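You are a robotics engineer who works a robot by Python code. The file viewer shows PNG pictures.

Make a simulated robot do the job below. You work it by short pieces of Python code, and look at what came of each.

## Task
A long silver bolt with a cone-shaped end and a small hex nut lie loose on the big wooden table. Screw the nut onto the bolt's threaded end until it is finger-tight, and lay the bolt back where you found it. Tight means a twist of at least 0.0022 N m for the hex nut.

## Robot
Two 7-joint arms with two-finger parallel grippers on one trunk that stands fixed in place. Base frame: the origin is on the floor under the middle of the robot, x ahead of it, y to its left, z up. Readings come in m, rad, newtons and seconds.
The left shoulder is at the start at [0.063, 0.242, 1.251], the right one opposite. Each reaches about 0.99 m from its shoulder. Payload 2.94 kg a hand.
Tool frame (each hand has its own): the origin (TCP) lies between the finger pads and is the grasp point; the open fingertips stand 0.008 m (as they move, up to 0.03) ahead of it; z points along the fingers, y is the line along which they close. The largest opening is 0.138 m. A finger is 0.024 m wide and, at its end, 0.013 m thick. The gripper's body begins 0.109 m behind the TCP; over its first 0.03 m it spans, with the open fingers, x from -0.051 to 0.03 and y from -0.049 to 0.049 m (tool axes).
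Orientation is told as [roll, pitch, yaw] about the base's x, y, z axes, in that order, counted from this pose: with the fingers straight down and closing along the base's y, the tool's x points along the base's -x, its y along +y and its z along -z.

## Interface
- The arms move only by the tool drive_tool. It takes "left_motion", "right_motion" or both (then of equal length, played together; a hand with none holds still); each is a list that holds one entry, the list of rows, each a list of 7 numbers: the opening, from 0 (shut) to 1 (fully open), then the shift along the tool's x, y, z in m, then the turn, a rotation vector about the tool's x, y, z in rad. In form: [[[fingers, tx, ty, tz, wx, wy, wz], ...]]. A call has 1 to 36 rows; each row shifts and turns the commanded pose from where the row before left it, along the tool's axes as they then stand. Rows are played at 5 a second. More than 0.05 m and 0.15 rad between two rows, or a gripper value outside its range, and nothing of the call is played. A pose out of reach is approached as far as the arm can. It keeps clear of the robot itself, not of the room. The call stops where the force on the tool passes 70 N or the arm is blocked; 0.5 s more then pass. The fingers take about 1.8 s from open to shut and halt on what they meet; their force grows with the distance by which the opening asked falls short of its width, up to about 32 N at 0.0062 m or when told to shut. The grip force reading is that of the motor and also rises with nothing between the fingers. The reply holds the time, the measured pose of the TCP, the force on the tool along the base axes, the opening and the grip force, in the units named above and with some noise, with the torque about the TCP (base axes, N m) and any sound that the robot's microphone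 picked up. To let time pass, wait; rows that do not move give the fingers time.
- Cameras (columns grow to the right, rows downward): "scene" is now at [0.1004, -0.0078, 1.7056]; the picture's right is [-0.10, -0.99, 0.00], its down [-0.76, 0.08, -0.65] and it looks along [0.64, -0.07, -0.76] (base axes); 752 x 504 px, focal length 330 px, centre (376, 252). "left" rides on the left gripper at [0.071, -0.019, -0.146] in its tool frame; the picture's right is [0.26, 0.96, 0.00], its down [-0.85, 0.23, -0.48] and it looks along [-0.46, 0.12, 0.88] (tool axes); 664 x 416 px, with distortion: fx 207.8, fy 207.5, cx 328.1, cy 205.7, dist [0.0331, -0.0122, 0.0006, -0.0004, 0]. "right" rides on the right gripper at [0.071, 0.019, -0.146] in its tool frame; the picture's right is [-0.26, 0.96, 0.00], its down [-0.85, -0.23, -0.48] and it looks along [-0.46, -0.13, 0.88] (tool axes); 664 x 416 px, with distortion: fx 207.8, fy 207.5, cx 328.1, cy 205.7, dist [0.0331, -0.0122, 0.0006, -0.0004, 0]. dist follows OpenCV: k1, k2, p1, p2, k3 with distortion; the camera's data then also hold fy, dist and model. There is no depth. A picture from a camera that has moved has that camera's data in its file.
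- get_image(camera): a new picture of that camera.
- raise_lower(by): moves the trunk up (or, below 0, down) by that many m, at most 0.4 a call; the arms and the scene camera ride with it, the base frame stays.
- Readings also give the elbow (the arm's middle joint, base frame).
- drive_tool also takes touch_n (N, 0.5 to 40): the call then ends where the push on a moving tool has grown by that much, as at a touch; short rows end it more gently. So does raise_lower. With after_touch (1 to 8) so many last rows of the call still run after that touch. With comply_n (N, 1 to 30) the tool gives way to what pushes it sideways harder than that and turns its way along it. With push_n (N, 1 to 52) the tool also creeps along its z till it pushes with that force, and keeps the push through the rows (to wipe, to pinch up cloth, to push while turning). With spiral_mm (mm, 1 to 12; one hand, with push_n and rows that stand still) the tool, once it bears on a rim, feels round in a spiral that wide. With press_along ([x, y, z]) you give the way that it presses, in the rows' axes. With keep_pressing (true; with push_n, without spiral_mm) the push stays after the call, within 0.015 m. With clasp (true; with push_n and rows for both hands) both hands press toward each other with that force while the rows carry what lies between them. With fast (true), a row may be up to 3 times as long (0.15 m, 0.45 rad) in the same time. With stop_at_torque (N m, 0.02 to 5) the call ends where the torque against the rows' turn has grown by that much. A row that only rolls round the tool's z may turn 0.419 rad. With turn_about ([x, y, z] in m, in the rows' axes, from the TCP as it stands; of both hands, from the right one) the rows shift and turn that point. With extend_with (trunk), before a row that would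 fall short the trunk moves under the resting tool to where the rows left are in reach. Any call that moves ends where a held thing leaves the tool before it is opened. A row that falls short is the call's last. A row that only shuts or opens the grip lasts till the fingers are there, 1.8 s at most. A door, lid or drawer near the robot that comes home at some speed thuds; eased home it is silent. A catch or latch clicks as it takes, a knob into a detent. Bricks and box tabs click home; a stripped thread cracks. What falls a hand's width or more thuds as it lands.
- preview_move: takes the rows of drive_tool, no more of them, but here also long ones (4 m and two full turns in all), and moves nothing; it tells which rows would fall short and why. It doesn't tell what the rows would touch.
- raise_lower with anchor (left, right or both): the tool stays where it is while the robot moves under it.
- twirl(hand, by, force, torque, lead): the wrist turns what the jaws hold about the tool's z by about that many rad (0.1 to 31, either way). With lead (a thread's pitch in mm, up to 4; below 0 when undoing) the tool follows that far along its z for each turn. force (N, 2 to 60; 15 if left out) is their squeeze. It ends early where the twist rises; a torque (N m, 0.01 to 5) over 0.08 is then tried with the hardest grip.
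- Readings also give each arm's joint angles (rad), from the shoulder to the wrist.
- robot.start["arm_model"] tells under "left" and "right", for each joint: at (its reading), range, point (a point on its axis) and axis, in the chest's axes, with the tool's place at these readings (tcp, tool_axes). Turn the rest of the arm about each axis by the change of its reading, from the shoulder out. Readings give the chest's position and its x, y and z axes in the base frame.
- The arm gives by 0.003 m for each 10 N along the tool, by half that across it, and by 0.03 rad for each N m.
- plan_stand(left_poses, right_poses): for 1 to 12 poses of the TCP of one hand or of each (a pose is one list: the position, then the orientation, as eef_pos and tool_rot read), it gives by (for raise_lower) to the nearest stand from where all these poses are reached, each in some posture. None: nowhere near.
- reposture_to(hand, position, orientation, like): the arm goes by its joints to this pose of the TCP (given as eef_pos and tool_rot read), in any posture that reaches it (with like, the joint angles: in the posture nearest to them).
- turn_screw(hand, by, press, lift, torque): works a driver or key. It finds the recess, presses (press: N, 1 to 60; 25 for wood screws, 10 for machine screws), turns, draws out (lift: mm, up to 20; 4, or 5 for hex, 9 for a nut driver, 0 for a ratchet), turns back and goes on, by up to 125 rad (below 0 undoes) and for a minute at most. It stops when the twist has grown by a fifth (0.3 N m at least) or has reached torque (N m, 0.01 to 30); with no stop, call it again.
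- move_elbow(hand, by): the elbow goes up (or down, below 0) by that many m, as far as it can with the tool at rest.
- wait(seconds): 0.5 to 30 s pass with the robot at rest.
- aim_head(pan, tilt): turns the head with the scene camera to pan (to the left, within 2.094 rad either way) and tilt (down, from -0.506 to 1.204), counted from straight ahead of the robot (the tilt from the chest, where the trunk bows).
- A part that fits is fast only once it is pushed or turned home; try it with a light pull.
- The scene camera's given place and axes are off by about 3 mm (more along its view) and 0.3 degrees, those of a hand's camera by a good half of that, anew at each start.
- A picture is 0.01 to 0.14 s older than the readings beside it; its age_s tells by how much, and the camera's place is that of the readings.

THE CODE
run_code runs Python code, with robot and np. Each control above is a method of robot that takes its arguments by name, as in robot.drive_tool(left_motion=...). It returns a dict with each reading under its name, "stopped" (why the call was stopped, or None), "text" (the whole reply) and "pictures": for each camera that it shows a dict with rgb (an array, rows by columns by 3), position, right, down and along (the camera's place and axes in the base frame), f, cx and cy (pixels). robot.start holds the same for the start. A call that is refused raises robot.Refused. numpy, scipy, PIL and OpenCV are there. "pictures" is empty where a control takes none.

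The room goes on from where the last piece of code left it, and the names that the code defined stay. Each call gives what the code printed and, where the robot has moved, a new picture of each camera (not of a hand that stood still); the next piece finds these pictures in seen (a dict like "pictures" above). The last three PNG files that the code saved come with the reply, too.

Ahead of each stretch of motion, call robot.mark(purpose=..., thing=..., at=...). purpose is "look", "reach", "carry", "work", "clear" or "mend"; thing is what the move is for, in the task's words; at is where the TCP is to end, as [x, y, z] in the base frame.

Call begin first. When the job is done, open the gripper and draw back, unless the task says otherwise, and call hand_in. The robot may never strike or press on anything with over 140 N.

Request:
begin()

```text
The code runs in /workdir/runs/start0.
clock: 0.0
left_eef_pos: [0.6262, 0.3294, 1.2258]
left_tool_rot: [0.0, 0.001, -0.001]
left_force: [0.6, -0.3, 0.3]
left_moment: [0.01, -0.01, 0.01]
left_opening: 0.1378
left_grip_force: 0.0
left_joint angles: [1.571, 1.127, -0.888, 1.515, 1.745, -2.011, 0.798]
left_elbow: [0.3403, 0.4838, 1.3312]
right_eef_pos: [0.6964, -0.1167, 1.1545]
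right_tool_rot: [0.001, 0.001, 0.0]
right_force: [-0.1, 0.5, 0.0]
right_moment: [-0.01, 0.0, -0.01]
right_opening: 0.1382
right_grip_force: 0.1
right_joint angles: [1.555, 0.571, -0.799, 1.229, 1.417, -2.011, 0.934]
right_elbow: [0.4328, -0.3093, 1.2697]
trunk travel left (down, up): [-0.404, 0.33]
chest position: [0.0198, -0.0003, 1.2335]
chest axes: [[0.9985, -0.0004, -0.0549], [0.0004, 1.0, -0.0002], [0.0549, 0.0001, 0.9985]]
head pan, tilt: [-0.105, 0.867]
at 0 s; pictures: scene, right, left
```

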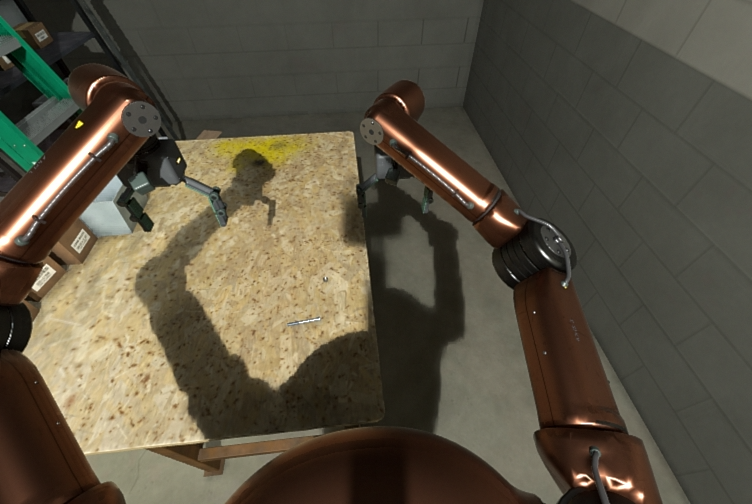

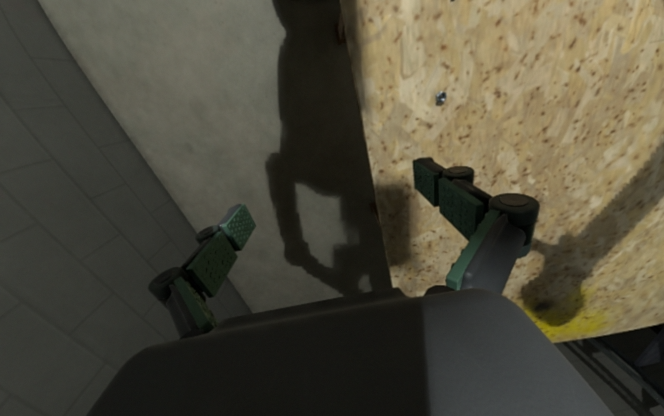

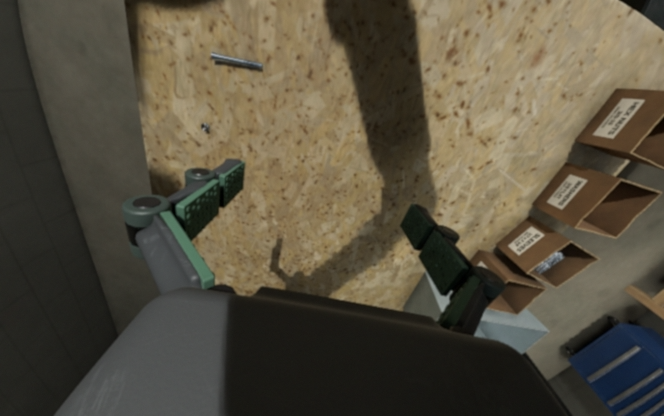

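```python
import numpy as np, cv2
from PIL import Image
S=robot.start
print(S.keys())
for k,v in S.items():
    if k not in('pictures',): print(k, v)
for c,p in S['pictures'].items():
    print(c,{k:v for k,v in p.items() if k!='rgb'})
def crop(p,cx,cy,w,h,scale,name):
    im=p['rgb'] if isinstance(p,dict) else p
    x0=int(max(0,cx-w//2));y0=int(max(0,cy-h//2))
    c=im[y0:y0+h,x0:x0+w]
    c=cv2.resize(c,None,fx=scale,fy=scale,interpolation=cv2.INTER_CUBIC)
    Image.fromarray(c).save(name); print(name,'origin',x0,y0,'scale',scale)
P=S['pictures']
crop(P['scene'],312,300,90,70,10,'a.png')
crop(P['left'],228,92,110,100,8,'b.png')
crop(P['right'],440,98,50,50,12,'c.png')
```

```text
dict_keys(['stopped', 'text', 'clock', 'left_eef_pos', 'left_tool_rot', 'left_force', 'left_moment', 'left_opening', 'left_grip_force', 'left_joint angles', 'left_elbow', 'right_eef_pos', 'right_tool_rot', 'right_force', 'right_moment', 'right_opening', 'right_grip_force', 'right_joint angles', 'right_elbow', 'trunk travel left (down, up)', 'chest position', 'chest axes', 'head pan, tilt', 'pictures', 'arm_model'])
stopped None
text clock: 0.0
left_eef_pos: [0.6262, 0.3294, 1.2258]
left_tool_rot: [0.0, 0.001, -0.001]
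left_force: [0.6, -0.3, 0.3]
left_moment: [0.01, -0.01, 0.01]
left_opening: 0.1378
left_grip_force: 0.0
left_joint angles: [1.571, 1.127, -0.888, 1.515, 1.745, -2.011, 0.798]
left_elbow: [0.3403, 0.4838, 1.3312]
right_eef_pos: [0.6964, -0.1167, 1.1545]
right_tool_rot: [0.001, 0.001, 0.0]
right_force: [-0.1, 0.5, 0.0]
right_moment: [-0.01, 0.0, -0.01]
right_opening: 0.1382
right_grip_force: 0.1
right_joint angles: [1.555, 0.571, -0.799, 1.229, 1.417, -2.011, 0.934]
right_elbow: [0.4328, -0.3093, 1.2697]
trunk travel left (down, up): [-0.404, 0.33]
chest position: [0.0198, -0.0003, 1.2335]
chest axes: [[0.9985, -0.0004, -0.0549], [0.0004, 1.0, -0.0002], [0.0549, 0.0001, 0.9985]]
head pan, tilt: [-0.105, 0.867]
clock 0.0
left_eef_pos [0.6262, 0.3294, 1.2258]
left_tool_rot [0.0, 0.001, -0.001]
left_force [0.6, -0.3, 0.3]
left_moment [0.01, -0.01, 0.01]
left_opening 0.1378
left_grip_force 0.0
left_joint angles [1.571, 1.127, -0.888, 1.515, 1.745, -2.011, 0.798]
left_elbow [0.3403, 0.4838, 1.3312]
right_eef_pos [0.6964, -0.1167, 1.1545]
right_tool_rot [0.001, 0.001, 0.0]
right_force [-0.1, 0.5, 0.0]
right_moment [-0.01, 0.0, -0.01]
right_opening 0.1382
right_grip_force 0.1
right_joint angles [1.555, 0.571, -0.799, 1.229, 1.417, -2.011, 0.934]
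right_elbow [0.4328, -0.3093, 1.2697]
trunk travel left (down, up) [-0.404, 0.33]
chest position [0.0198, -0.0003, 1.2335]
chest axes [[0.9985, -0.0004, -0.0549], [0.0004, 1.0, -0.0002], [0.0549, 0.0001, 0.9985]]
head pan, tilt [-0.105, 0.867]
arm_model {'left': {'at': [1.57097, 1.12731, -0.88802, 1.51425, 1.74515, -2.0101, 0.79814], 'range': [[-1.15192, 2.96706], [-0.40143, 2.56563], [-2.56563, 2.56563], [0.03491, 2.51327], [-2.86234, 2.86234], [-2.00713, 2.00713], [-3.00197, 3.00197]], 'point': [[0.0195, 0.1747, 0.0002], [0.0413, 0.2422, 0.0211], [0.1173, 0.3212, 0.0456], [0.3128, 0.4837, 0.1169], [0.4004, 0.4355, 0.1738], [0.5901, 0.3291, 0.2843], [0.5931, 0.3291, 0.2294]], 'axis': [[0.0001, -0.9553, -0.2957], [-0.0006, -0.2957, 0.9553], [-0.6768, -0.7032, -0.2181], [0.465, -0.1786, -0.8671], [-0.6081, 0.6474, -0.4594], [-0.7144, -0.6987, -0.0391], [-0.0548, 0.0002, 0.9985]], 'slides': [False, False, False, False, False, False, False], 'tcp': [0.6042, 0.3291, 0.0277], 'tool_axes': [[-0.9985, -0.0009, -0.0548], [-0.0009, 1.0, -0.0002], [0.0548, -0.0002, -0.9985]]}, 'right': {'at': [1.55526, 0.5702, -0.79954, 1.22801, 1.41668, -2.0101, 0.93393], 'range': [[-1.15192, 2.96706], [-0.40143, 2.56563], [-2.56563, 2.56563], [0.03491, 2.51327], [-2.86234, 2.86234], [-2.00713, 2.00713], [-3.00197, 3.00197]], 'point': [[0.0195, -0.1751, 0.0001], [0.0413, -0.2427, 0.0206], [0.1496, -0.2719, 0.0279], [0.4085, -0.3125, 0.0595], [0.492, -0.2489, 0.1068], [0.6654, -0.1169, 0.2164], [0.6684, -0.1169, 0.1615]], 'axis': [[-0.0001, -0.9554, 0.2954], [-0.0151, -0.2953, -0.9553], [0.9636, -0.2595, 0.065], [-0.1753, -0.4291, 0.8861], [0.5141, 0.7277, 0.4541], [0.8028, -0.5947, 0.0441], [0.0548, 0.0, -0.9985]], 'slides': [False, False, False, False, False, False, False], 'tcp': [0.6794, -0.1169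, -0.0402], 'tool_axes': [[-0.9985, 0.0, -0.0548], [0.0, 1.0, 0.0], [0.0548, 0.0, -0.9985]]}}
scene {'position': array([ 0.1004, -0.0078,  1.7056]), 'right': array([-1.047e-01, -9.945e-01,  2.000e-04]), 'down': array([-0.7587,  0.0797, -0.6466]), 'along': array([ 0.643 , -0.0678, -0.7628]), 'f': 330.4, 'cx': 376.0, 'cy': 252.0, 'age_s': 0.023}
right {'position': array([ 0.6259, -0.0972,  1.3008]), 'right': array([ 2.635e-01,  9.647e-01, -2.000e-04]), 'down': array([ 0.8488, -0.2318,  0.4753]), 'along': array([ 0.4585, -0.1255, -0.8798]), 'f': 207.8, 'cx': 328.1, 'cy': 205.7, 'fy': 207.5, 'dist': array([ 0.0331, -0.0122,  0.0006, -0.0004,  0.    ]), 'model': 'radial', 'age_s': 0.042}
left {'position': array([0.5549, 0.3102, 1.3728]), 'right': array([-0.2621,  0.965 ,  0.    ]), 'down': array([0.849 , 0.2307, 0.4752]), 'along': array([ 0.4586,  0.1246, -0.8798]), 'f': 207.8, 'cx': 328.1, 'cy': 205.7, 'fy': 207.5, 'dist': array([ 0.0331, -0.0122,  0.0006, -0.0004,  0.    ]), 'model': 'radial', 'age_s': 0.042}
a.png origin 267 265 scale 10
b.png origin 173 42 scale 8
c.png origin 415 73 scale 12
at 0 s; pictures: a.png, b.png, c.png
```

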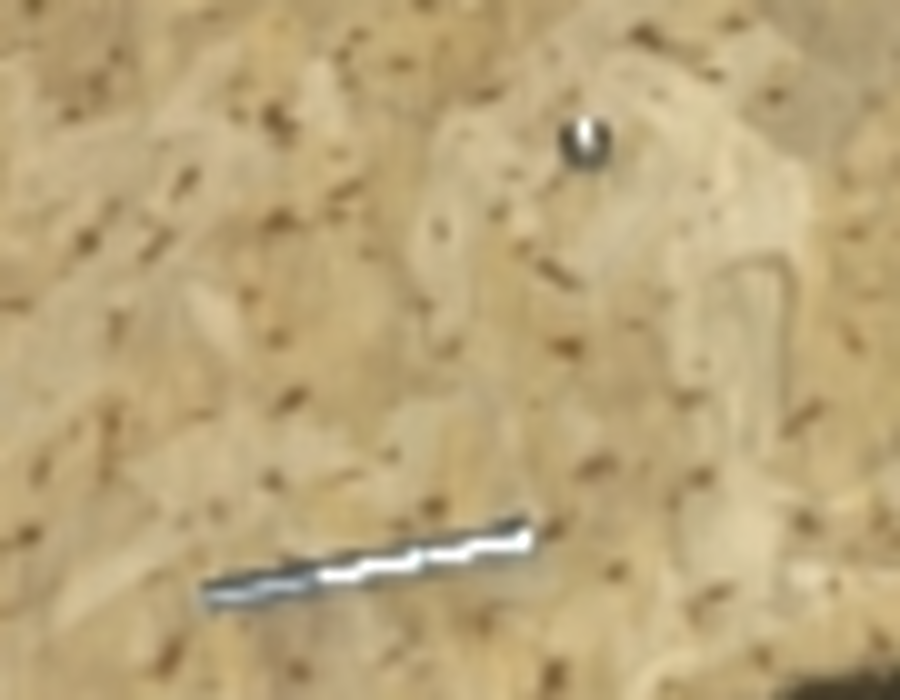

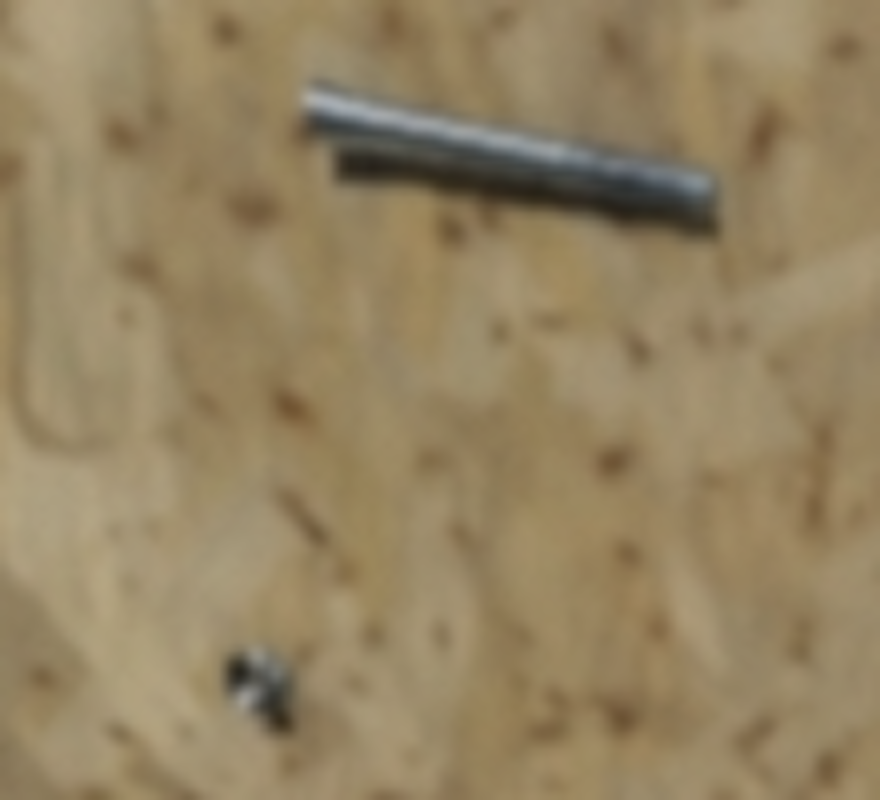

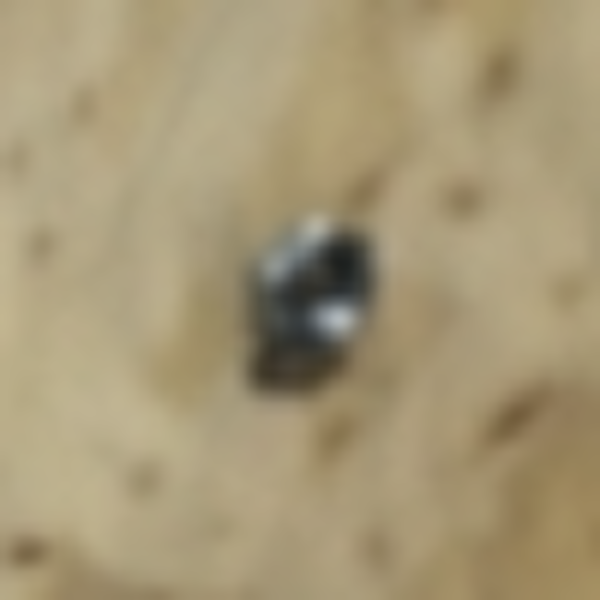

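```python
from scipy.spatial.transform import Rotation as Rot
def ray(p,u,v):
    if 'dist' in p:
        K=np.array([[p['f'],0,p['cx']],[0,p['fy'],p['cy']],[0,0,1]])
        x,y=cv2.undistortPointsIter(np.array([[[u,v]]],float),K,np.array(p['dist']),None,None,(cv2.TERM_CRITERIA_COUNT|cv2.TERM_CRITERIA_EPS,100,1e-9))[0,0]
    else:
        x=(u-p['cx'])/p['f'];y=(v-p['cy'])/p['f']
    d=np.array(p['along'])+x*np.array(p['right'])+y*np.array(p['down'])
    return np.array(p['position']),d/np.linalg.norm(d)
def proj(p,X):
    X=np.atleast_2d(X)-p['position']
    c=np.stack([X@p['right'],X@p['down'],X@p['along']],1)
    if 'dist' in p:
        K=np.array([[p['f'],0,p['cx']],[0,p['fy'],p['cy']],[0,0,1]])
        return cv2.projectPoints(c,np.zeros(3),np.zeros(3),K,np.array(p['dist']))[0][:,0]
    return np.stack([p['cx']+p['f']*c[:,0]/c[:,2],p['cy']+p['f']*c[:,1]/c[:,2]],1)
def tri(rays):
    A=np.zeros((3,3));b=np.zeros(3)
    for o,d in rays:
        M=np.eye(3)-np.outer(d,d);A+=M;b+=M@o
    X=np.linalg.solve(A,b)
    return X,[round(float(np.linalg.norm(np.cross(X-o,d))),4) for o,d in rays]
def onz(p,u,v,z):
    o,d=ray(p,u,v);return o+d*(z-o[2])/d[2]
def uc(x,y,x0,y0,s): return (x0+(x+.5)/s-.5, y0+(y+.5)/s-.5)
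np.set_printoptions(precision=4,suppress=True)
print('nut',tri([ray(P['scene'],*uc(585,143,267,265,10)),ray(P['left'],*uc(257,682,173,42,8)),ray(P['right'],*uc(312,285,415,73,12))]))
print('boltR',tri([ray(P['scene'],*uc(533,535,267,265,10)),ray(P['left'],*uc(303,105,173,42,8))]))
print('boltL',tri([ray(P['scene'],*uc(203,597,267,265,10)),ray(P['left'],*uc(718,195,173,42,8))]))
# table features
print('spot',tri([ray(P['scene'],*uc(566,347,267,265,10)),ray(P['left'],*uc(290,406,173,42,8))]))
print('spot',tri([ray(P['scene'],*uc(290,400,267,265,10)),ray(P['left'],*uc(613,461,173,42,8))]))
print('spot',tri([ray(P['scene'],*uc(433,506,267,265,10)),ray(P['left'],*uc(452,230,173,42,8))]))
print('spot',tri([ray(P['scene'],*uc(597,467,267,265,10)),ray(P['left'],*uc(252,208,173,42,8))]))
def avg(cam,n=8):
    ims=[robot.get_image(camera=cam) for _ in range(n)]
    ps=[r['pictures'][cam] for r in ims]
    p=dict(ps[-1]); p['rgb']=np.clip(np.mean([q['rgb'].astype(float) for q in ps],0)+.5,0,255).astype(np.uint8)
    for k in('position','right','down','along'): p[k]=np.mean([q[k] for q in ps],0)
    return p
r=robot.get_image(camera='scene');print(r['text'])
```

```text
nut (array([0.6817, 0.0805, 0.9115]), [0.0014, 0.0011, 0.0019])
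boltR (array([0.5528, 0.0951, 0.9152]), [0.0015, 0.0015])
boltL (array([0.5452, 0.1833, 0.9108]), [0.0007, 0.0007])
spot (array([0.6156, 0.0876, 0.9075]), [0.0008, 0.0008])
spot (array([0.6062, 0.1639, 0.9078]), [0.0011, 0.0011])
spot (array([0.5684, 0.1237, 0.9072]), [0.0008, 0.0008])
spot (array([0.5764, 0.0792, 0.9066]), [0.0009, 0.0009])
taken
at 0 s; pictures: none, as the robot has not moved
```

```python
A={c:avg(c,12) for c in('scene','left','right')}
crop(A['scene'],304,321,50,24,20,'a.png')
crop(A['left'],237,62,70,36,14,'b.png')
crop(A['right'],440,98,30,30,20,'c.png')
```

```text
a.png origin 279 309 scale 20
b.png origin 202 44 scale 14
c.png origin 425 83 scale 20
at 0 s; pictures: a.png, b.png, c.png
```

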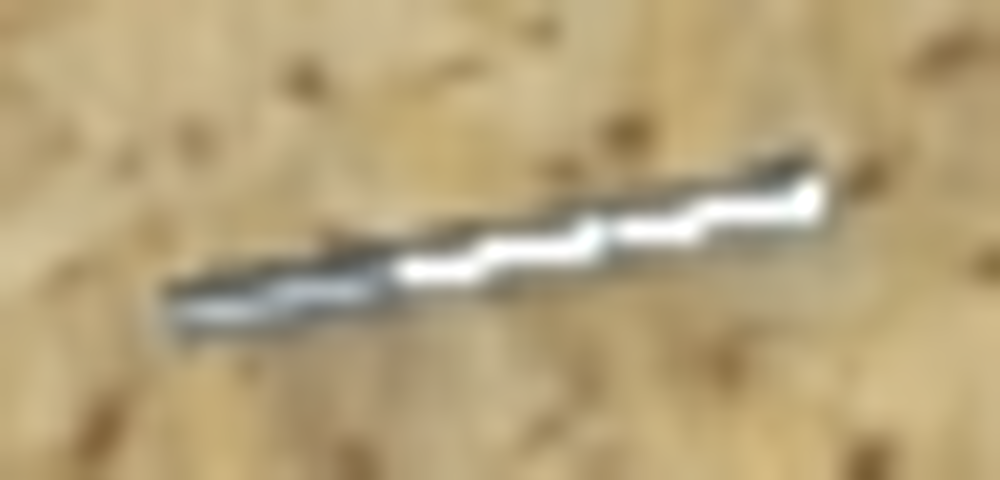

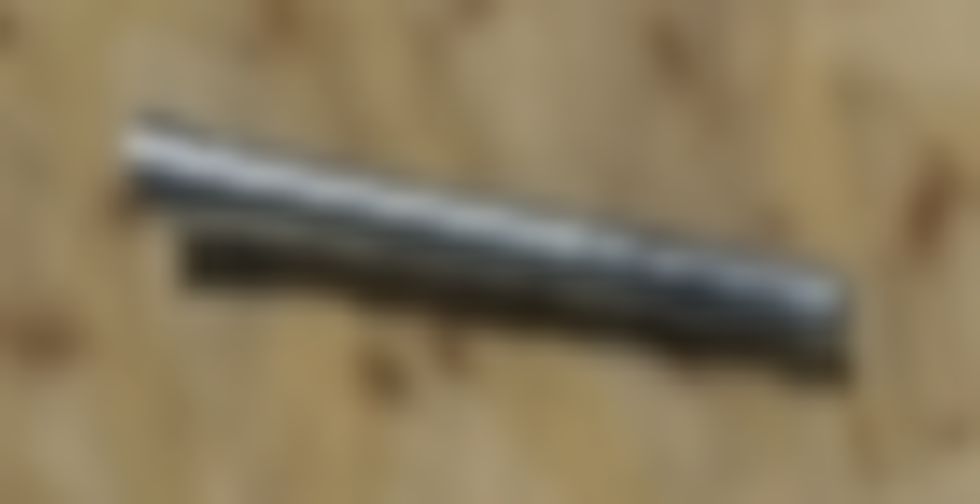

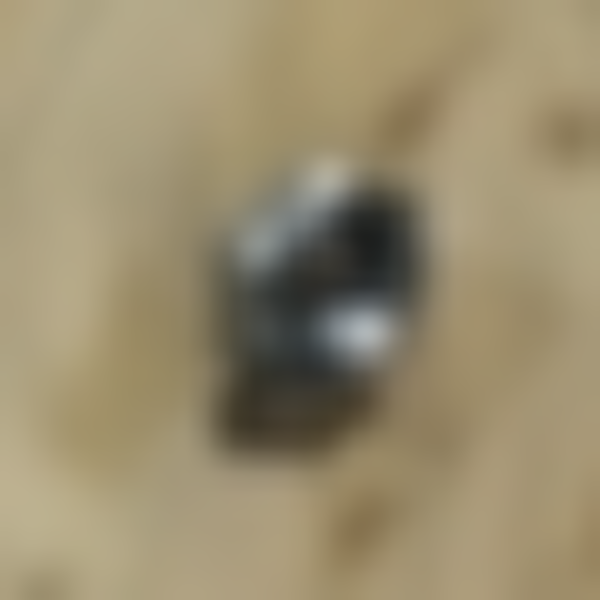

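```python
R0=np.diag([-1.,1,-1])
def Rof(rpy): return Rot.from_euler('xyz',rpy).as_matrix()@R0
def rpy_of(R): return Rot.from_matrix(R@R0.T).as_euler('xyz')
def Rz(a): return Rot.from_rotvec([0,0,a]).as_matrix()
def Rx(a): return Rot.from_rotvec([a,0,0]).as_matrix()
def Ry(a): return Rot.from_rotvec([0,a,0]).as_matrix()
AM=S['arm_model']
def fk(h,q,cp=None,ca=None,pts=False):
    m=AM[h];cp=np.array(S['chest position'] if cp is None else cp);C=np.array(S['chest axes'] if ca is None else ca).T
    R=np.eye(3);t=np.zeros(3);J=[]
    for i in range(7):
        p=np.array(m['point'][i]);a=np.array(m['axis'][i]);a=a/np.linalg.norm(a)
        J.append(cp+C@(R@p+t))
        Ri=Rot.from_rotvec(a*(q[i]-m['at'][i])).as_matrix()
        t=t+R@(p-Ri@p);R=R@Ri
    pos=cp+C@(R@np.array(m['tcp'])+t);Rt=C@R@np.array(m['tool_axes']).T
    return (pos,Rt,np.array(J)) if pts else (pos,Rt)
for h in('left','right'):
    p,R,J=fk(h,S[h+'_joint angles'],pts=True);print(p,rpy_of(R));print(J)
from scipy.optimize import least_squares
def ik(h,p,R,q0,dz=0,w=0.01):
    rg=np.array(AM[h]['range']);cp=np.array(S['chest position'])+[0,0,dz]
    q0=np.clip(q0,rg[:,0]+1e-3,rg[:,1]-1e-3)
    def f(q):
        a,b=fk(h,q,cp);return np.r_[(a-p)*3,Rot.from_matrix(b@R.T).as_rotvec(),w*(q-q0)]
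    r=least_squares(f,q0,bounds=(rg[:,0],rg[:,1]))
    return r.x,np.linalg.norm(r.fun[:6])
def ikpath(h,q,poses,dz=0,n=8):
    p0,Ra=fk(h,q,np.array(S['chest position'])+[0,0,dz])
    for p,R in poses:
        rv=Rot.from_matrix(R@Ra.T).as_rotvec();em=0
        for s in np.linspace(0,1,n+1)[1:]:
            q,e=ik(h,p0+(np.array(p)-p0)*s,Rot.from_rotvec(rv*s).as_matrix()@Ra,q,dz);em=max(em,e)
        J=fk(h,q,np.array(S['chest position'])+[0,0,dz],pts=True)[2]
        print(h,np.array(p),'q',q.round(2),'err %.4f %.4f'%(e,em),'elbow',J[3].round(2),'wrist',J[5].round(2))
        p0=np.array(p);Ra=R
    return q
for uv in[(352,132),(370,280),(384,420),(85,452)]: print(onz(P['scene'],*uv,0.907))
for dz in(0,0.12):
  print('dz',dz)
  for yaw in(-1.485,1.657):
    Rg=Rz(yaw)@R0
    Rw=Rz(-0.5)@Rx(np.pi/2)@Rz(yaw-0.086)@R0
    ikpath('right',np.array(S['right_joint angles']),[([.55,.12,1.02],Rg),([.55,.12,.94],Rg),([.50,.10,1.02],Rw)],dz)
  ikpath('left',np.array(S['left_joint angles']),[([.68,.08,1.02],R0),([.68,.08,.94],R0),([.50,.10,1.13],R0),([.50,.10,1.07],R0)],dz)
```

```text
[0.6245 0.3284 1.2279] [ 0.0007  0.0005 -0.0005]
[[0.0394 0.1744 1.2326]
 [0.0623 0.2419 1.2523]
 [0.1396 0.3208 1.2725]
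 [0.3388 0.4832 1.3329]
 [0.4293 0.4349 1.3849]
 [0.6247 0.3282 1.4849]
 [0.6246 0.3282 1.4299]]
[ 0.6957 -0.1179  1.1563] [-0.0004  0.0003 -0.0003]
[[ 0.0392 -0.1754  1.2326]
 [ 0.0621 -0.243   1.2518]
 [ 0.1706 -0.2723  1.2532]
 [ 0.4308 -0.3133  1.2706]
 [ 0.5167 -0.2497  1.3133]
 [ 0.6959 -0.1178  1.4133]
 [ 0.6959 -0.1178  1.3583]]
[ 1.5013 -0.0449  0.907 ]
[ 0.6675 -0.0498  0.907 ]
[ 0.2867 -0.0454  0.907 ]
[0.2913 0.5846 0.907 ]
dz 0
right [0.55 0.12 1.02] q [ 1.36  0.16 -0.86  1.53  1.23 -1.98  2.95] err 0.0000 0.0001 elbow [ 0.42 -0.19  1.15] wrist [0.55 0.12 1.28]
right [0.55 0.12 0.94] q [ 1.25  0.15 -0.96  1.51  1.13 -1.86  2.91] err 0.0000 0.0000 elbow [ 0.41 -0.2   1.11] wrist [0.55 0.12 1.2 ]
right [0.5  0.1  1.02] q [ 0.15  0.18 -0.58  2.24  0.74 -0.69  2.75] err 0.0001 0.0001 elbow [ 0.1  -0.3   0.87] wrist [ 0.38 -0.13  1.02]
right [0.55 0.12 1.02] q [ 1.47  0.26 -1.01  1.54  1.39 -1.82 -0.15] err 0.0000 0.0000 elbow [ 0.43 -0.21  1.2 ] wrist [0.55 0.12 1.28]
right [0.55 0.12 0.94] q [ 1.37  0.24 -1.11  1.53  1.29 -1.72 -0.18] err 0.0000 0.0000 elbow [ 0.42 -0.21  1.15] wrist [0.55 0.12 1.2 ]
right [0.5  0.1  1.02] q [ 0.25  0.36 -0.73  2.22  0.56 -0.5  -0.1 ] err 0.0000 0.0001 elbow [ 0.14 -0.36  0.89] wrist [ 0.38 -0.13  1.02]
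left [0.68 0.08 1.02] q [ 1.47  0.61 -1.09  1.39  1.49 -1.7   1.06] err 0.0000 0.0000 elbow [0.43 0.33 1.23] wrist [0.68 0.08 1.28]
left [0.68 0.08 0.94] q [ 1.37  0.57 -1.15  1.37  1.41 -1.6   1.05] err 0.0000 0.0000 elbow [0.42 0.33 1.19] wrist [0.68 0.08 1.2 ]
left [0.5  0.1  1.13] q [ 1.51  0.91 -0.91  2.07  1.81 -1.84  1.52] err 0.0000 0.0000 elbow [0.39 0.43 1.29] wrist [0.5  0.1  1.39]
left [0.5  0.1  1.07] q [ 1.41  0.9  -0.97  2.12  1.69 -1.77  1.52] err 0.0000 0.0000 elbow [0.39 0.43 1.25] wrist [0.5  0.1  1.33]
dz 0.12
right [0.55 0.12 1.02] q [ 1.17  0.11 -0.96  1.47  1.02 -1.85  2.86] err 0.0000 0.0001 elbow [ 0.39 -0.19  1.2 ] wrist [0.55 0.12 1.28]
right [0.55 0.12 0.94] q [ 1.09  0.09 -1.05  1.38  0.95 -1.71  2.8 ] err 0.0000 0.0000 elbow [ 0.38 -0.19  1.17] wrist [0.55 0.12 1.2 ]
right [0.5  0.1  1.02] q [ 0.17  0.37 -0.76  2.02  0.95 -0.29  2.57] err 0.0001 0.0001 elbow [ 0.11 -0.36  1.  ] wrist [ 0.38 -0.13  1.02]
right [0.55 0.12 1.02] q [ 1.33  0.23 -1.17  1.5   1.26 -1.65 -0.19] err 0.0000 0.0000 elbow [ 0.42 -0.21  1.26] wrist [0.55 0.12 1.28]
right [0.55 0.12 0.94] q [ 1.24  0.18 -1.26  1.4   1.17 -1.54 -0.23] err 0.0000 0.0000 elbow [ 0.41 -0.21  1.22] wrist [0.55 0.12 1.2 ]
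right [0.5  0.1  1.02] q [ 0.24  0.46 -0.89  1.98  0.64 -0.14 -0.21] err 0.0001 0.0001 elbow [ 0.13 -0.39  1.02] wrist [ 0.38 -0.13  1.02]
left [0.68 0.08 1.02] q [ 1.32  0.55 -1.17  1.35  1.36 -1.55  1.03] err 0.0000 0.0000 elbow [0.42 0.33 1.29] wrist [0.68 0.08 1.28]
left [0.68 0.08 0.94] q [ 1.24  0.48 -1.23  1.24  1.29 -1.44  0.99] err 0.0000 0.0000 elbow [0.41 0.31 1.25] wrist [0.68 0.08 1.2 ]
left [0.5  0.1  1.13] q [ 1.31  0.87 -1.03  2.14  1.56 -1.72  1.51] err 0.0000 0.0001 elbow [0.38 0.44 1.34] wrist [0.5  0.1  1.39]
left [0.5  0.1  1.07] q [ 1.22  0.85 -1.1   2.13  1.42 -1.66  1.49] err 0.0000 0.0000 elbow [0.38 0.44 1.3 ] wrist [0.5  0.1  1.33]
at 0 s; pictures: none, as the robot has not moved
```

```python
last=dict(S)
def upd(r,show=True):
    global last
    last={**last,**{k:v for k,v in r.items() if k!='pictures'}}
    if show: print(r['text'])
    return r
def pose(h): return np.array(last[h+'_eef_pos']),Rof(last[h+'_tool_rot'])
def prof(n,a=0.3):
    t=np.linspace(0,1,400);v=np.minimum(1,np.minimum(t,1-t)/a+0.15);s=np.r_[0,np.cumsum((v[1:]+v[:-1])/2)];s/=s[-1]
    return np.interp(np.linspace(0,1,n+1)[1:],t,s)
def bez(pts,s):
    pts=[np.array(p,float) for p in pts]
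    while len(pts)>1: pts=[a+(b-a)*s for a,b in zip(pts[:-1],pts[1:])]
    return pts[0]
def mkposes(p0,Ra,p1,Rb,n,ctrl=(),rs=(0,1)):
    rv=Rot.from_matrix(Rb@Ra.T).as_rotvec();out=[]
    for s in prof(n):
        u=np.clip((s-rs[0])/(rs[1]-rs[0]),0,1)
        out.append((bez([p0,*ctrl,p1],s),Rot.from_rotvec(rv*u).as_matrix()@Ra))
    return out
def torows(p0,Ra,poses,g):
    rows=[];g=np.broadcast_to(g,len(poses))
    for (p,R),gi in zip(poses,g):
        rows.append([float(gi),*map(float,Ra.T@(p-p0)),*map(float,Rot.from_matrix(Ra.T@R).as_rotvec())]);p0,Ra=p,R
    return rows
def rows_to(h,p1,Rb,n,g,ctrl=(),rs=(0,1)):
    p0,Ra=pose(h)
    if Rb is None: Rb=Ra
    rows=torows(p0,Ra,mkposes(p0,Ra,np.array(p1,float),Rb,n,ctrl,rs),g)
    a=np.array(rows);print(h,'max step %.3f m %.3f rad'%(np.linalg.norm(a[:,1:4],axis=1).max(),np.linalg.norm(a[:,4:],axis=1).max()))
    return rows
Rg=Rz(-1.485)@R0
rows=rows_to('right',[.550,.122,0.995],Rg,16,np.linspace(0.95,0.25,16),ctrl=[[.56,.11,1.08]])
print(robot.preview_move(right_motion=[rows])['text'])
Rw=Rz(-0.4)@Rx(np.pi/2)@Rz(-np.pi/2)@R0
p0,Ra=pose('right')
rr=torows(p0,Ra,[(np.array([.55,.122,.995]),Rg),(np.array([.55,.122,.94]),Rg),(np.array([.55,.122,.98]),Rg),(np.array([.52,.09,1.02]),Rw)],0.25)
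print(robot.preview_move(right_motion=[rr]))
```

```text
right max step 0.036 m 0.118 rad
every row is in reach
{'stopped': None, 'text': 'every row is in reach', 'every row is in reach': '', 'pictures': {}}
at 0 s; pictures: scene
```

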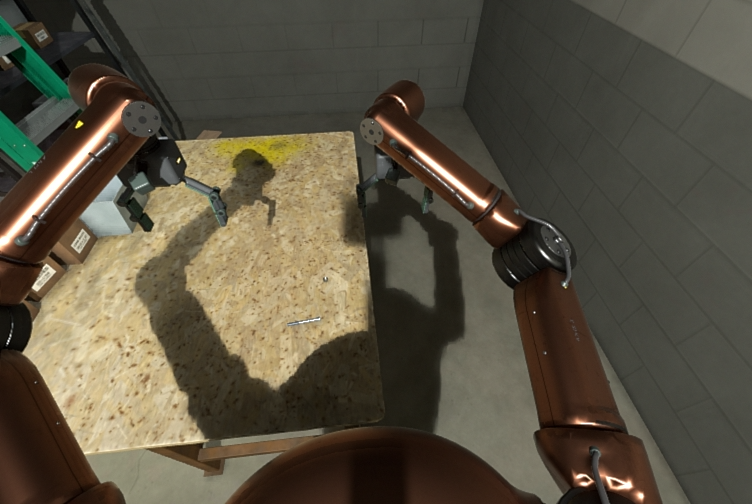

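```python
robot.mark(purpose='reach',thing='long silver bolt',at=[.550,.124,0.938])
rows=rows_to('right',[.550,.124,0.98],Rg,16,np.linspace(0.95,0.25,16),ctrl=[[.56,.11,1.07]])
r=upd(robot.drive_tool(right_motion=[rows]))
B={c:avg(c,6) for c in('scene','left','right')}
crop(B['right'],328,190,200,170,5,'a.png')
crop(B['left'],228,72,130,130,7,'b.png')
crop(B['scene'],300,300,110,110,8,'c.png')
```

```text
right max step 0.036 m 0.118 rad
clock: 3.8
left_eef_pos: [0.6247, 0.33, 1.2265]
left_tool_rot: [0.0, 0.002, -0.001]
left_force: [0.8, 0.4, 0.0]
left_moment: [-0.03, -0.02, 0.01]
left_opening: 0.1378
left_grip_force: 0.0
left_joint angles: [1.573, 1.127, -0.887, 1.511, 1.745, -2.012, 0.796]
left_elbow: [0.3403, 0.4838, 1.3312]
right_eef_pos: [0.5526, 0.1242, 0.9808]
right_tool_rot: [-0.004, -0.005, -1.482]
right_force: [-1.0, 0.4, -0.5]
right_moment: [-0.02, 0.0, 0.02]
right_opening: 0.0346
right_grip_force: 0.0
right_joint angles: [1.564, 0.311, -1.239, 1.532, 1.513, -1.606, 3.0]
right_elbow: [0.4365, -0.2141, 1.2304]
right joints allow a turn about the tool's z of: [0.0, -5.934]
trunk travel left (down, up): [-0.404, 0.33]
chest position: [0.0215, 0.001, 1.2308]
chest axes: [[0.9985, 0.0, -0.0555], [0.0, 1.0, -0.0003], [0.0555, 0.0003, 0.9985]]
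head pan, tilt: [-0.105, 0.867]
a.png origin 228 105 scale 5
b.png origin 163 7 scale 7
c.png origin 245 245 scale 8
at 4 s; pictures: scene, right, a.png, b.png, c.png
```

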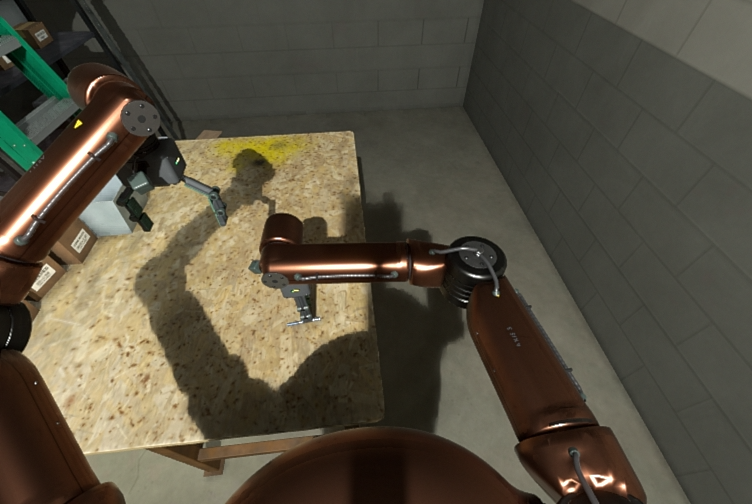

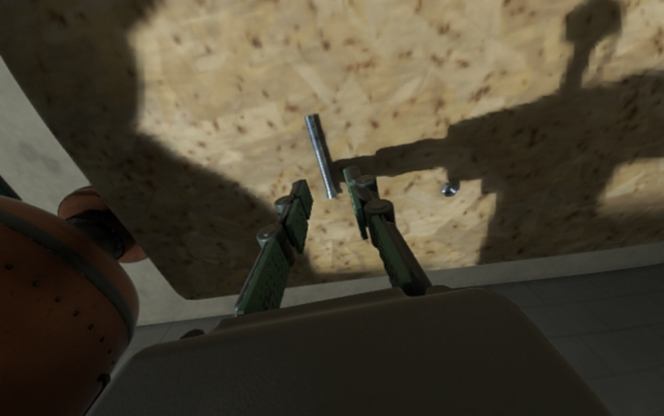

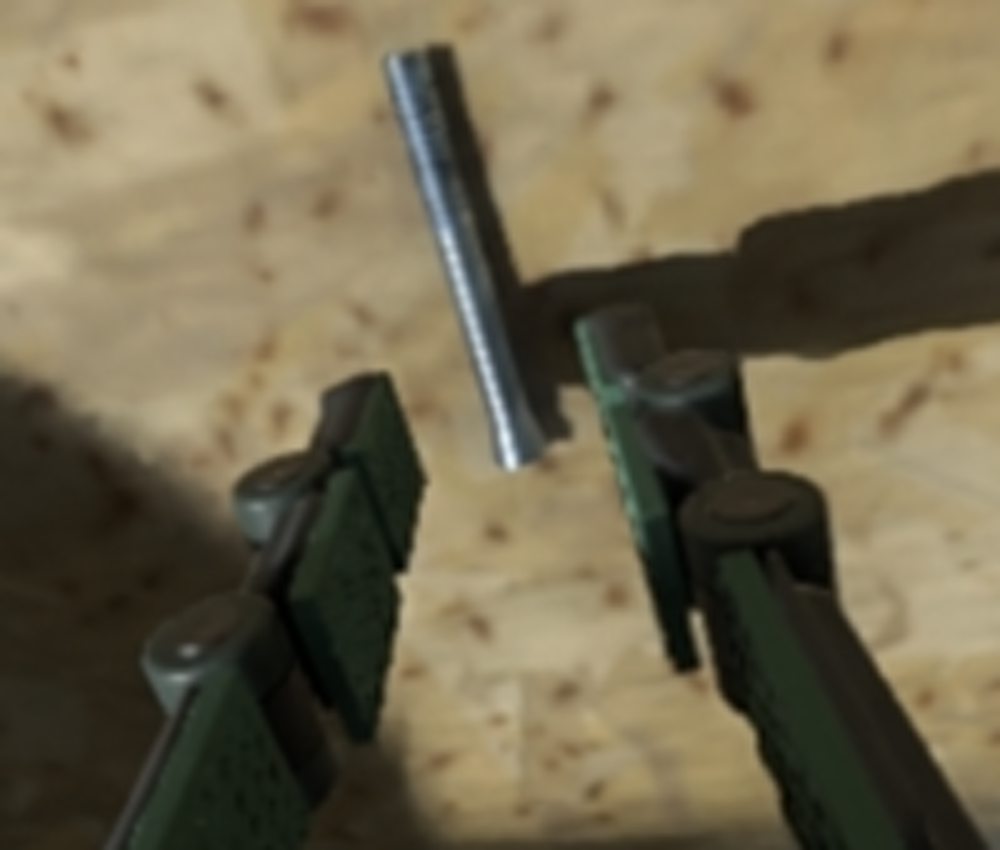

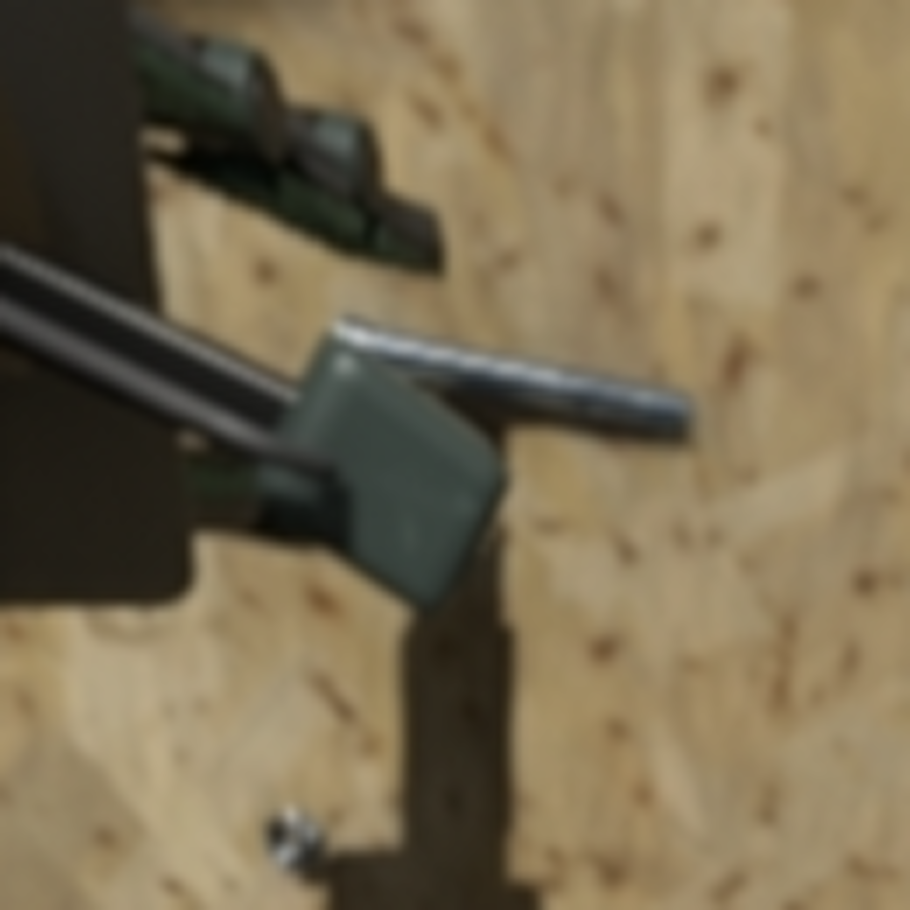

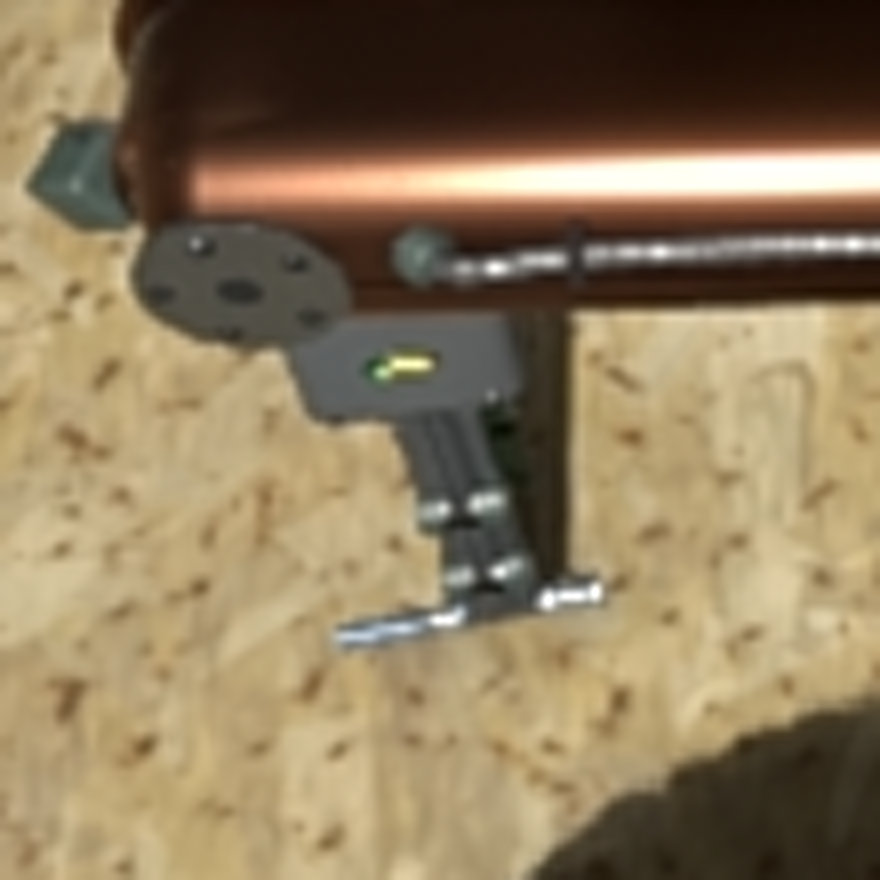

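```python
pr=B['right'];p0,Ra=pose('right')
U=lambda x,y:uc(x,y,228,105,5)
print('cam in tool',Ra.T@(pr['position']-p0))
eL=U(407,54);eR=U(520,460)
print('thread end',tri([ray(pr,*eL),ray(A['scene'],*uc(158,315,279,309,20)),ray(A['left'],*uc(848,305,202,44,14))]),onz(pr,*eL,.911))
print('cone end',tri([ray(pr,*eR),ray(A['scene'],*uc(826,192,279,309,20)),ray(A['left'],*uc(128,150,202,44,14))]),onz(pr,*eR,.913))
crop(pr,450,189,30,30,25,'a.png')
crop(pr,322,156,60,100,9,'b.png')
print('nut',tri([ray(pr,449.5,189),ray(P['scene'],*uc(585,143,267,265,10)),ray(P['left'],*uc(257,682,173,42,8)),ray(P['right'],*uc(312,285,415,73,12))]))
# fingertip corners, in tool frame, on plane x=+-0.012
def toolray(p,u,v,p0,Ra):
    o,d=ray(p,u,v);return Ra.T@(o-p0),Ra.T@d
for nm,uv,x in(('L near',U(387,372),.012),('L far',U(427,482),-.012),('R near',U(575,320),.012)):
    o,d=toolray(pr,*uv,p0,Ra);print(nm,o+d*(x-o[0])/d[0], o+d*((-.0173 if nm[0]=='L' else .0173)-o[1])/d[1])
# table height by dense matching
def ortho(p,x0,x1,y0,y1,z,res=0.0005):
    xs=np.arange(x1,x0,-res);ys=np.arange(y1,y0,-res)
    X=np.stack(list(np.meshgrid(xs,ys,indexing='ij'))+[np.full((len(xs),len(ys)),z)],-1)
    uv=proj(p,X.reshape(-1,3)).reshape(len(xs),len(ys),2).astype(np.float32)
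    return cv2.remap(p['rgb'],uv[...,0],uv[...,1],cv2.INTER_CUBIC)
os_=[ortho(p,.52,.72,.04,.22,.907) for p in(A['scene'],A['left'],A['right'],pr)]
Image.fromarray(np.hstack(os_)).save('c.png')
for uvr,uvs,uvl in(((795,435),(566,347),(290,406)),((733,97),(290,400),(613,461))):
    print(tri([ray(pr,*U(*uvr)),ray(P['scene'],*uc(*uvs,267,265,10)),ray(P['left'],*uc(*uvl,173,42,8))]),onz(pr,*U(*uvr),.907))
```

```text
cam in tool [ 0.0707  0.019  -0.145 ]
thread end (array([0.5441, 0.1827, 0.9132]), [0.0018, 0.0018, 0.0008]) [0.5439 0.1807 0.911 ]
cone end (array([0.5517, 0.0953, 0.9161]), [0.0006, 0.0011, 0.0015]) [0.5509 0.0935 0.913 ]
a.png origin 435 174 scale 25
b.png origin 292 106 scale 9
nut (array([0.6814, 0.0803, 0.912 ]), [0.0007, 0.0015, 0.0012, 0.0018])
L near [ 0.012  -0.018   0.0272] [ 0.013  -0.0173  0.0241]
L far [-0.012  -0.0182  0.03  ] [-0.01   -0.0173  0.0259]
R near [0.012  0.0161 0.029 ] [ 0.0357  0.0173 -0.0411]
(array([0.6146, 0.0874, 0.9087]), [0.0012, 0.0006, 0.0014]) [0.6139 0.0859 0.907 ]
(array([0.6054, 0.1632, 0.9089]), [0.0016, 0.0013, 0.0016]) [0.6048 0.1616 0.907 ]
at 4 s; pictures: a.png, b.png, c.png
```

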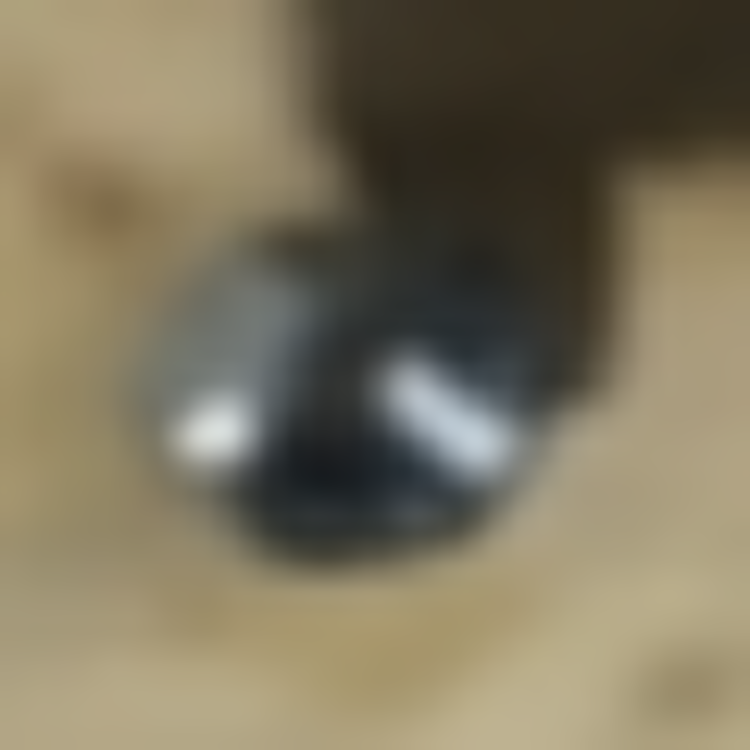

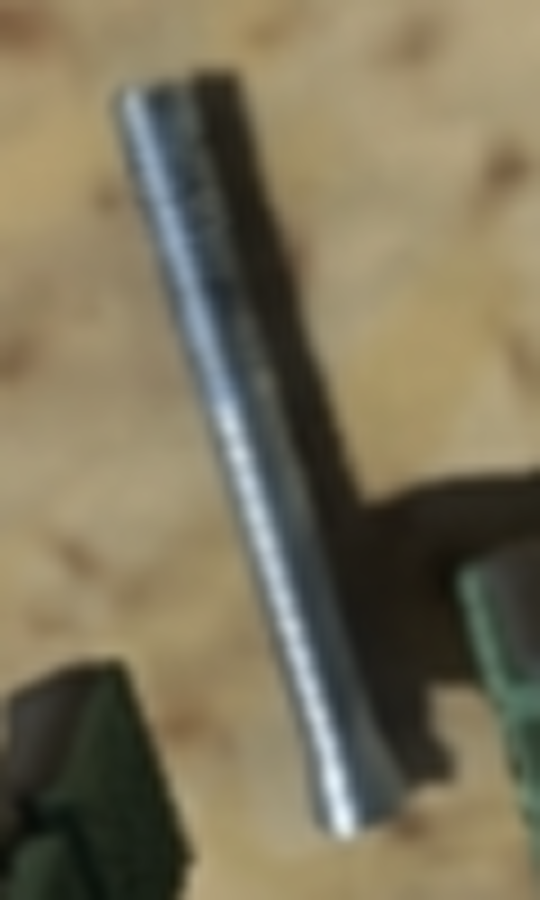

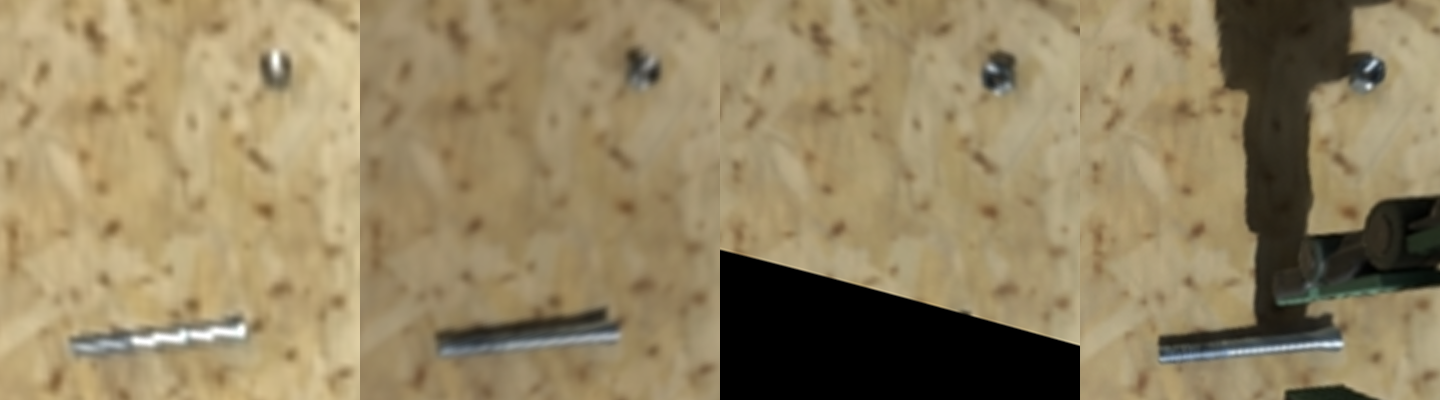

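```python
BOLT0=dict(thread=np.array([.544,.182,.9125]),cone=np.array([.5513,.0948,.9155]))
robot.mark(purpose='reach',thing='long silver bolt',at=[.549,.1245,0.939])
rows=rows_to('right',[.5492,.1245,0.939],Rz(-1.484)@R0,8,np.linspace(0.24,0.16,8))
r=upd(robot.drive_tool(right_motion=[rows],touch_n=4))
pr=avg('right',4)
crop(pr,328,170,140,140,6,'a.png')
```

```text
right max step 0.007 m 0.001 rad
clock: 6.1
left_eef_pos: [0.6246, 0.3299, 1.2266]
left_tool_rot: [0.0, 0.001, -0.001]
left_force: [0.0, -0.1, -0.6]
left_moment: [0.02, 0.0, -0.04]
left_opening: 0.1378
left_grip_force: 0.0
left_joint angles: [1.571, 1.127, -0.888, 1.513, 1.745, -2.011, 0.796]
left_elbow: [0.3403, 0.4838, 1.3312]
right_eef_pos: [0.5476, 0.124, 0.9397]
right_tool_rot: [0.004, 0.0, -1.481]
right_force: [0.2, -0.3, 1.9]
right_moment: [-0.06, 0.04, 0.02]
right_opening: 0.0219
right_grip_force: 0.1
right_joint angles: [1.457, 0.281, -1.225, 1.546, 1.398, -1.609, 3.005]
right_elbow: [0.4318, -0.2183, 1.1863]
right joints allow a turn about the tool's z of: [0.0, -5.934]
trunk travel left (down, up): [-0.404, 0.33]
chest position: [0.0198, 0.0001, 1.2331]
chest axes: [[0.9985, 0.0, -0.0549], [0.0, 1.0, -0.0003], [0.0549, 0.0003, 0.9985]]
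head pan, tilt: [-0.105, 0.867]
a.png origin 258 100 scale 6
at 6 s; pictures: scene, right, a.png
```

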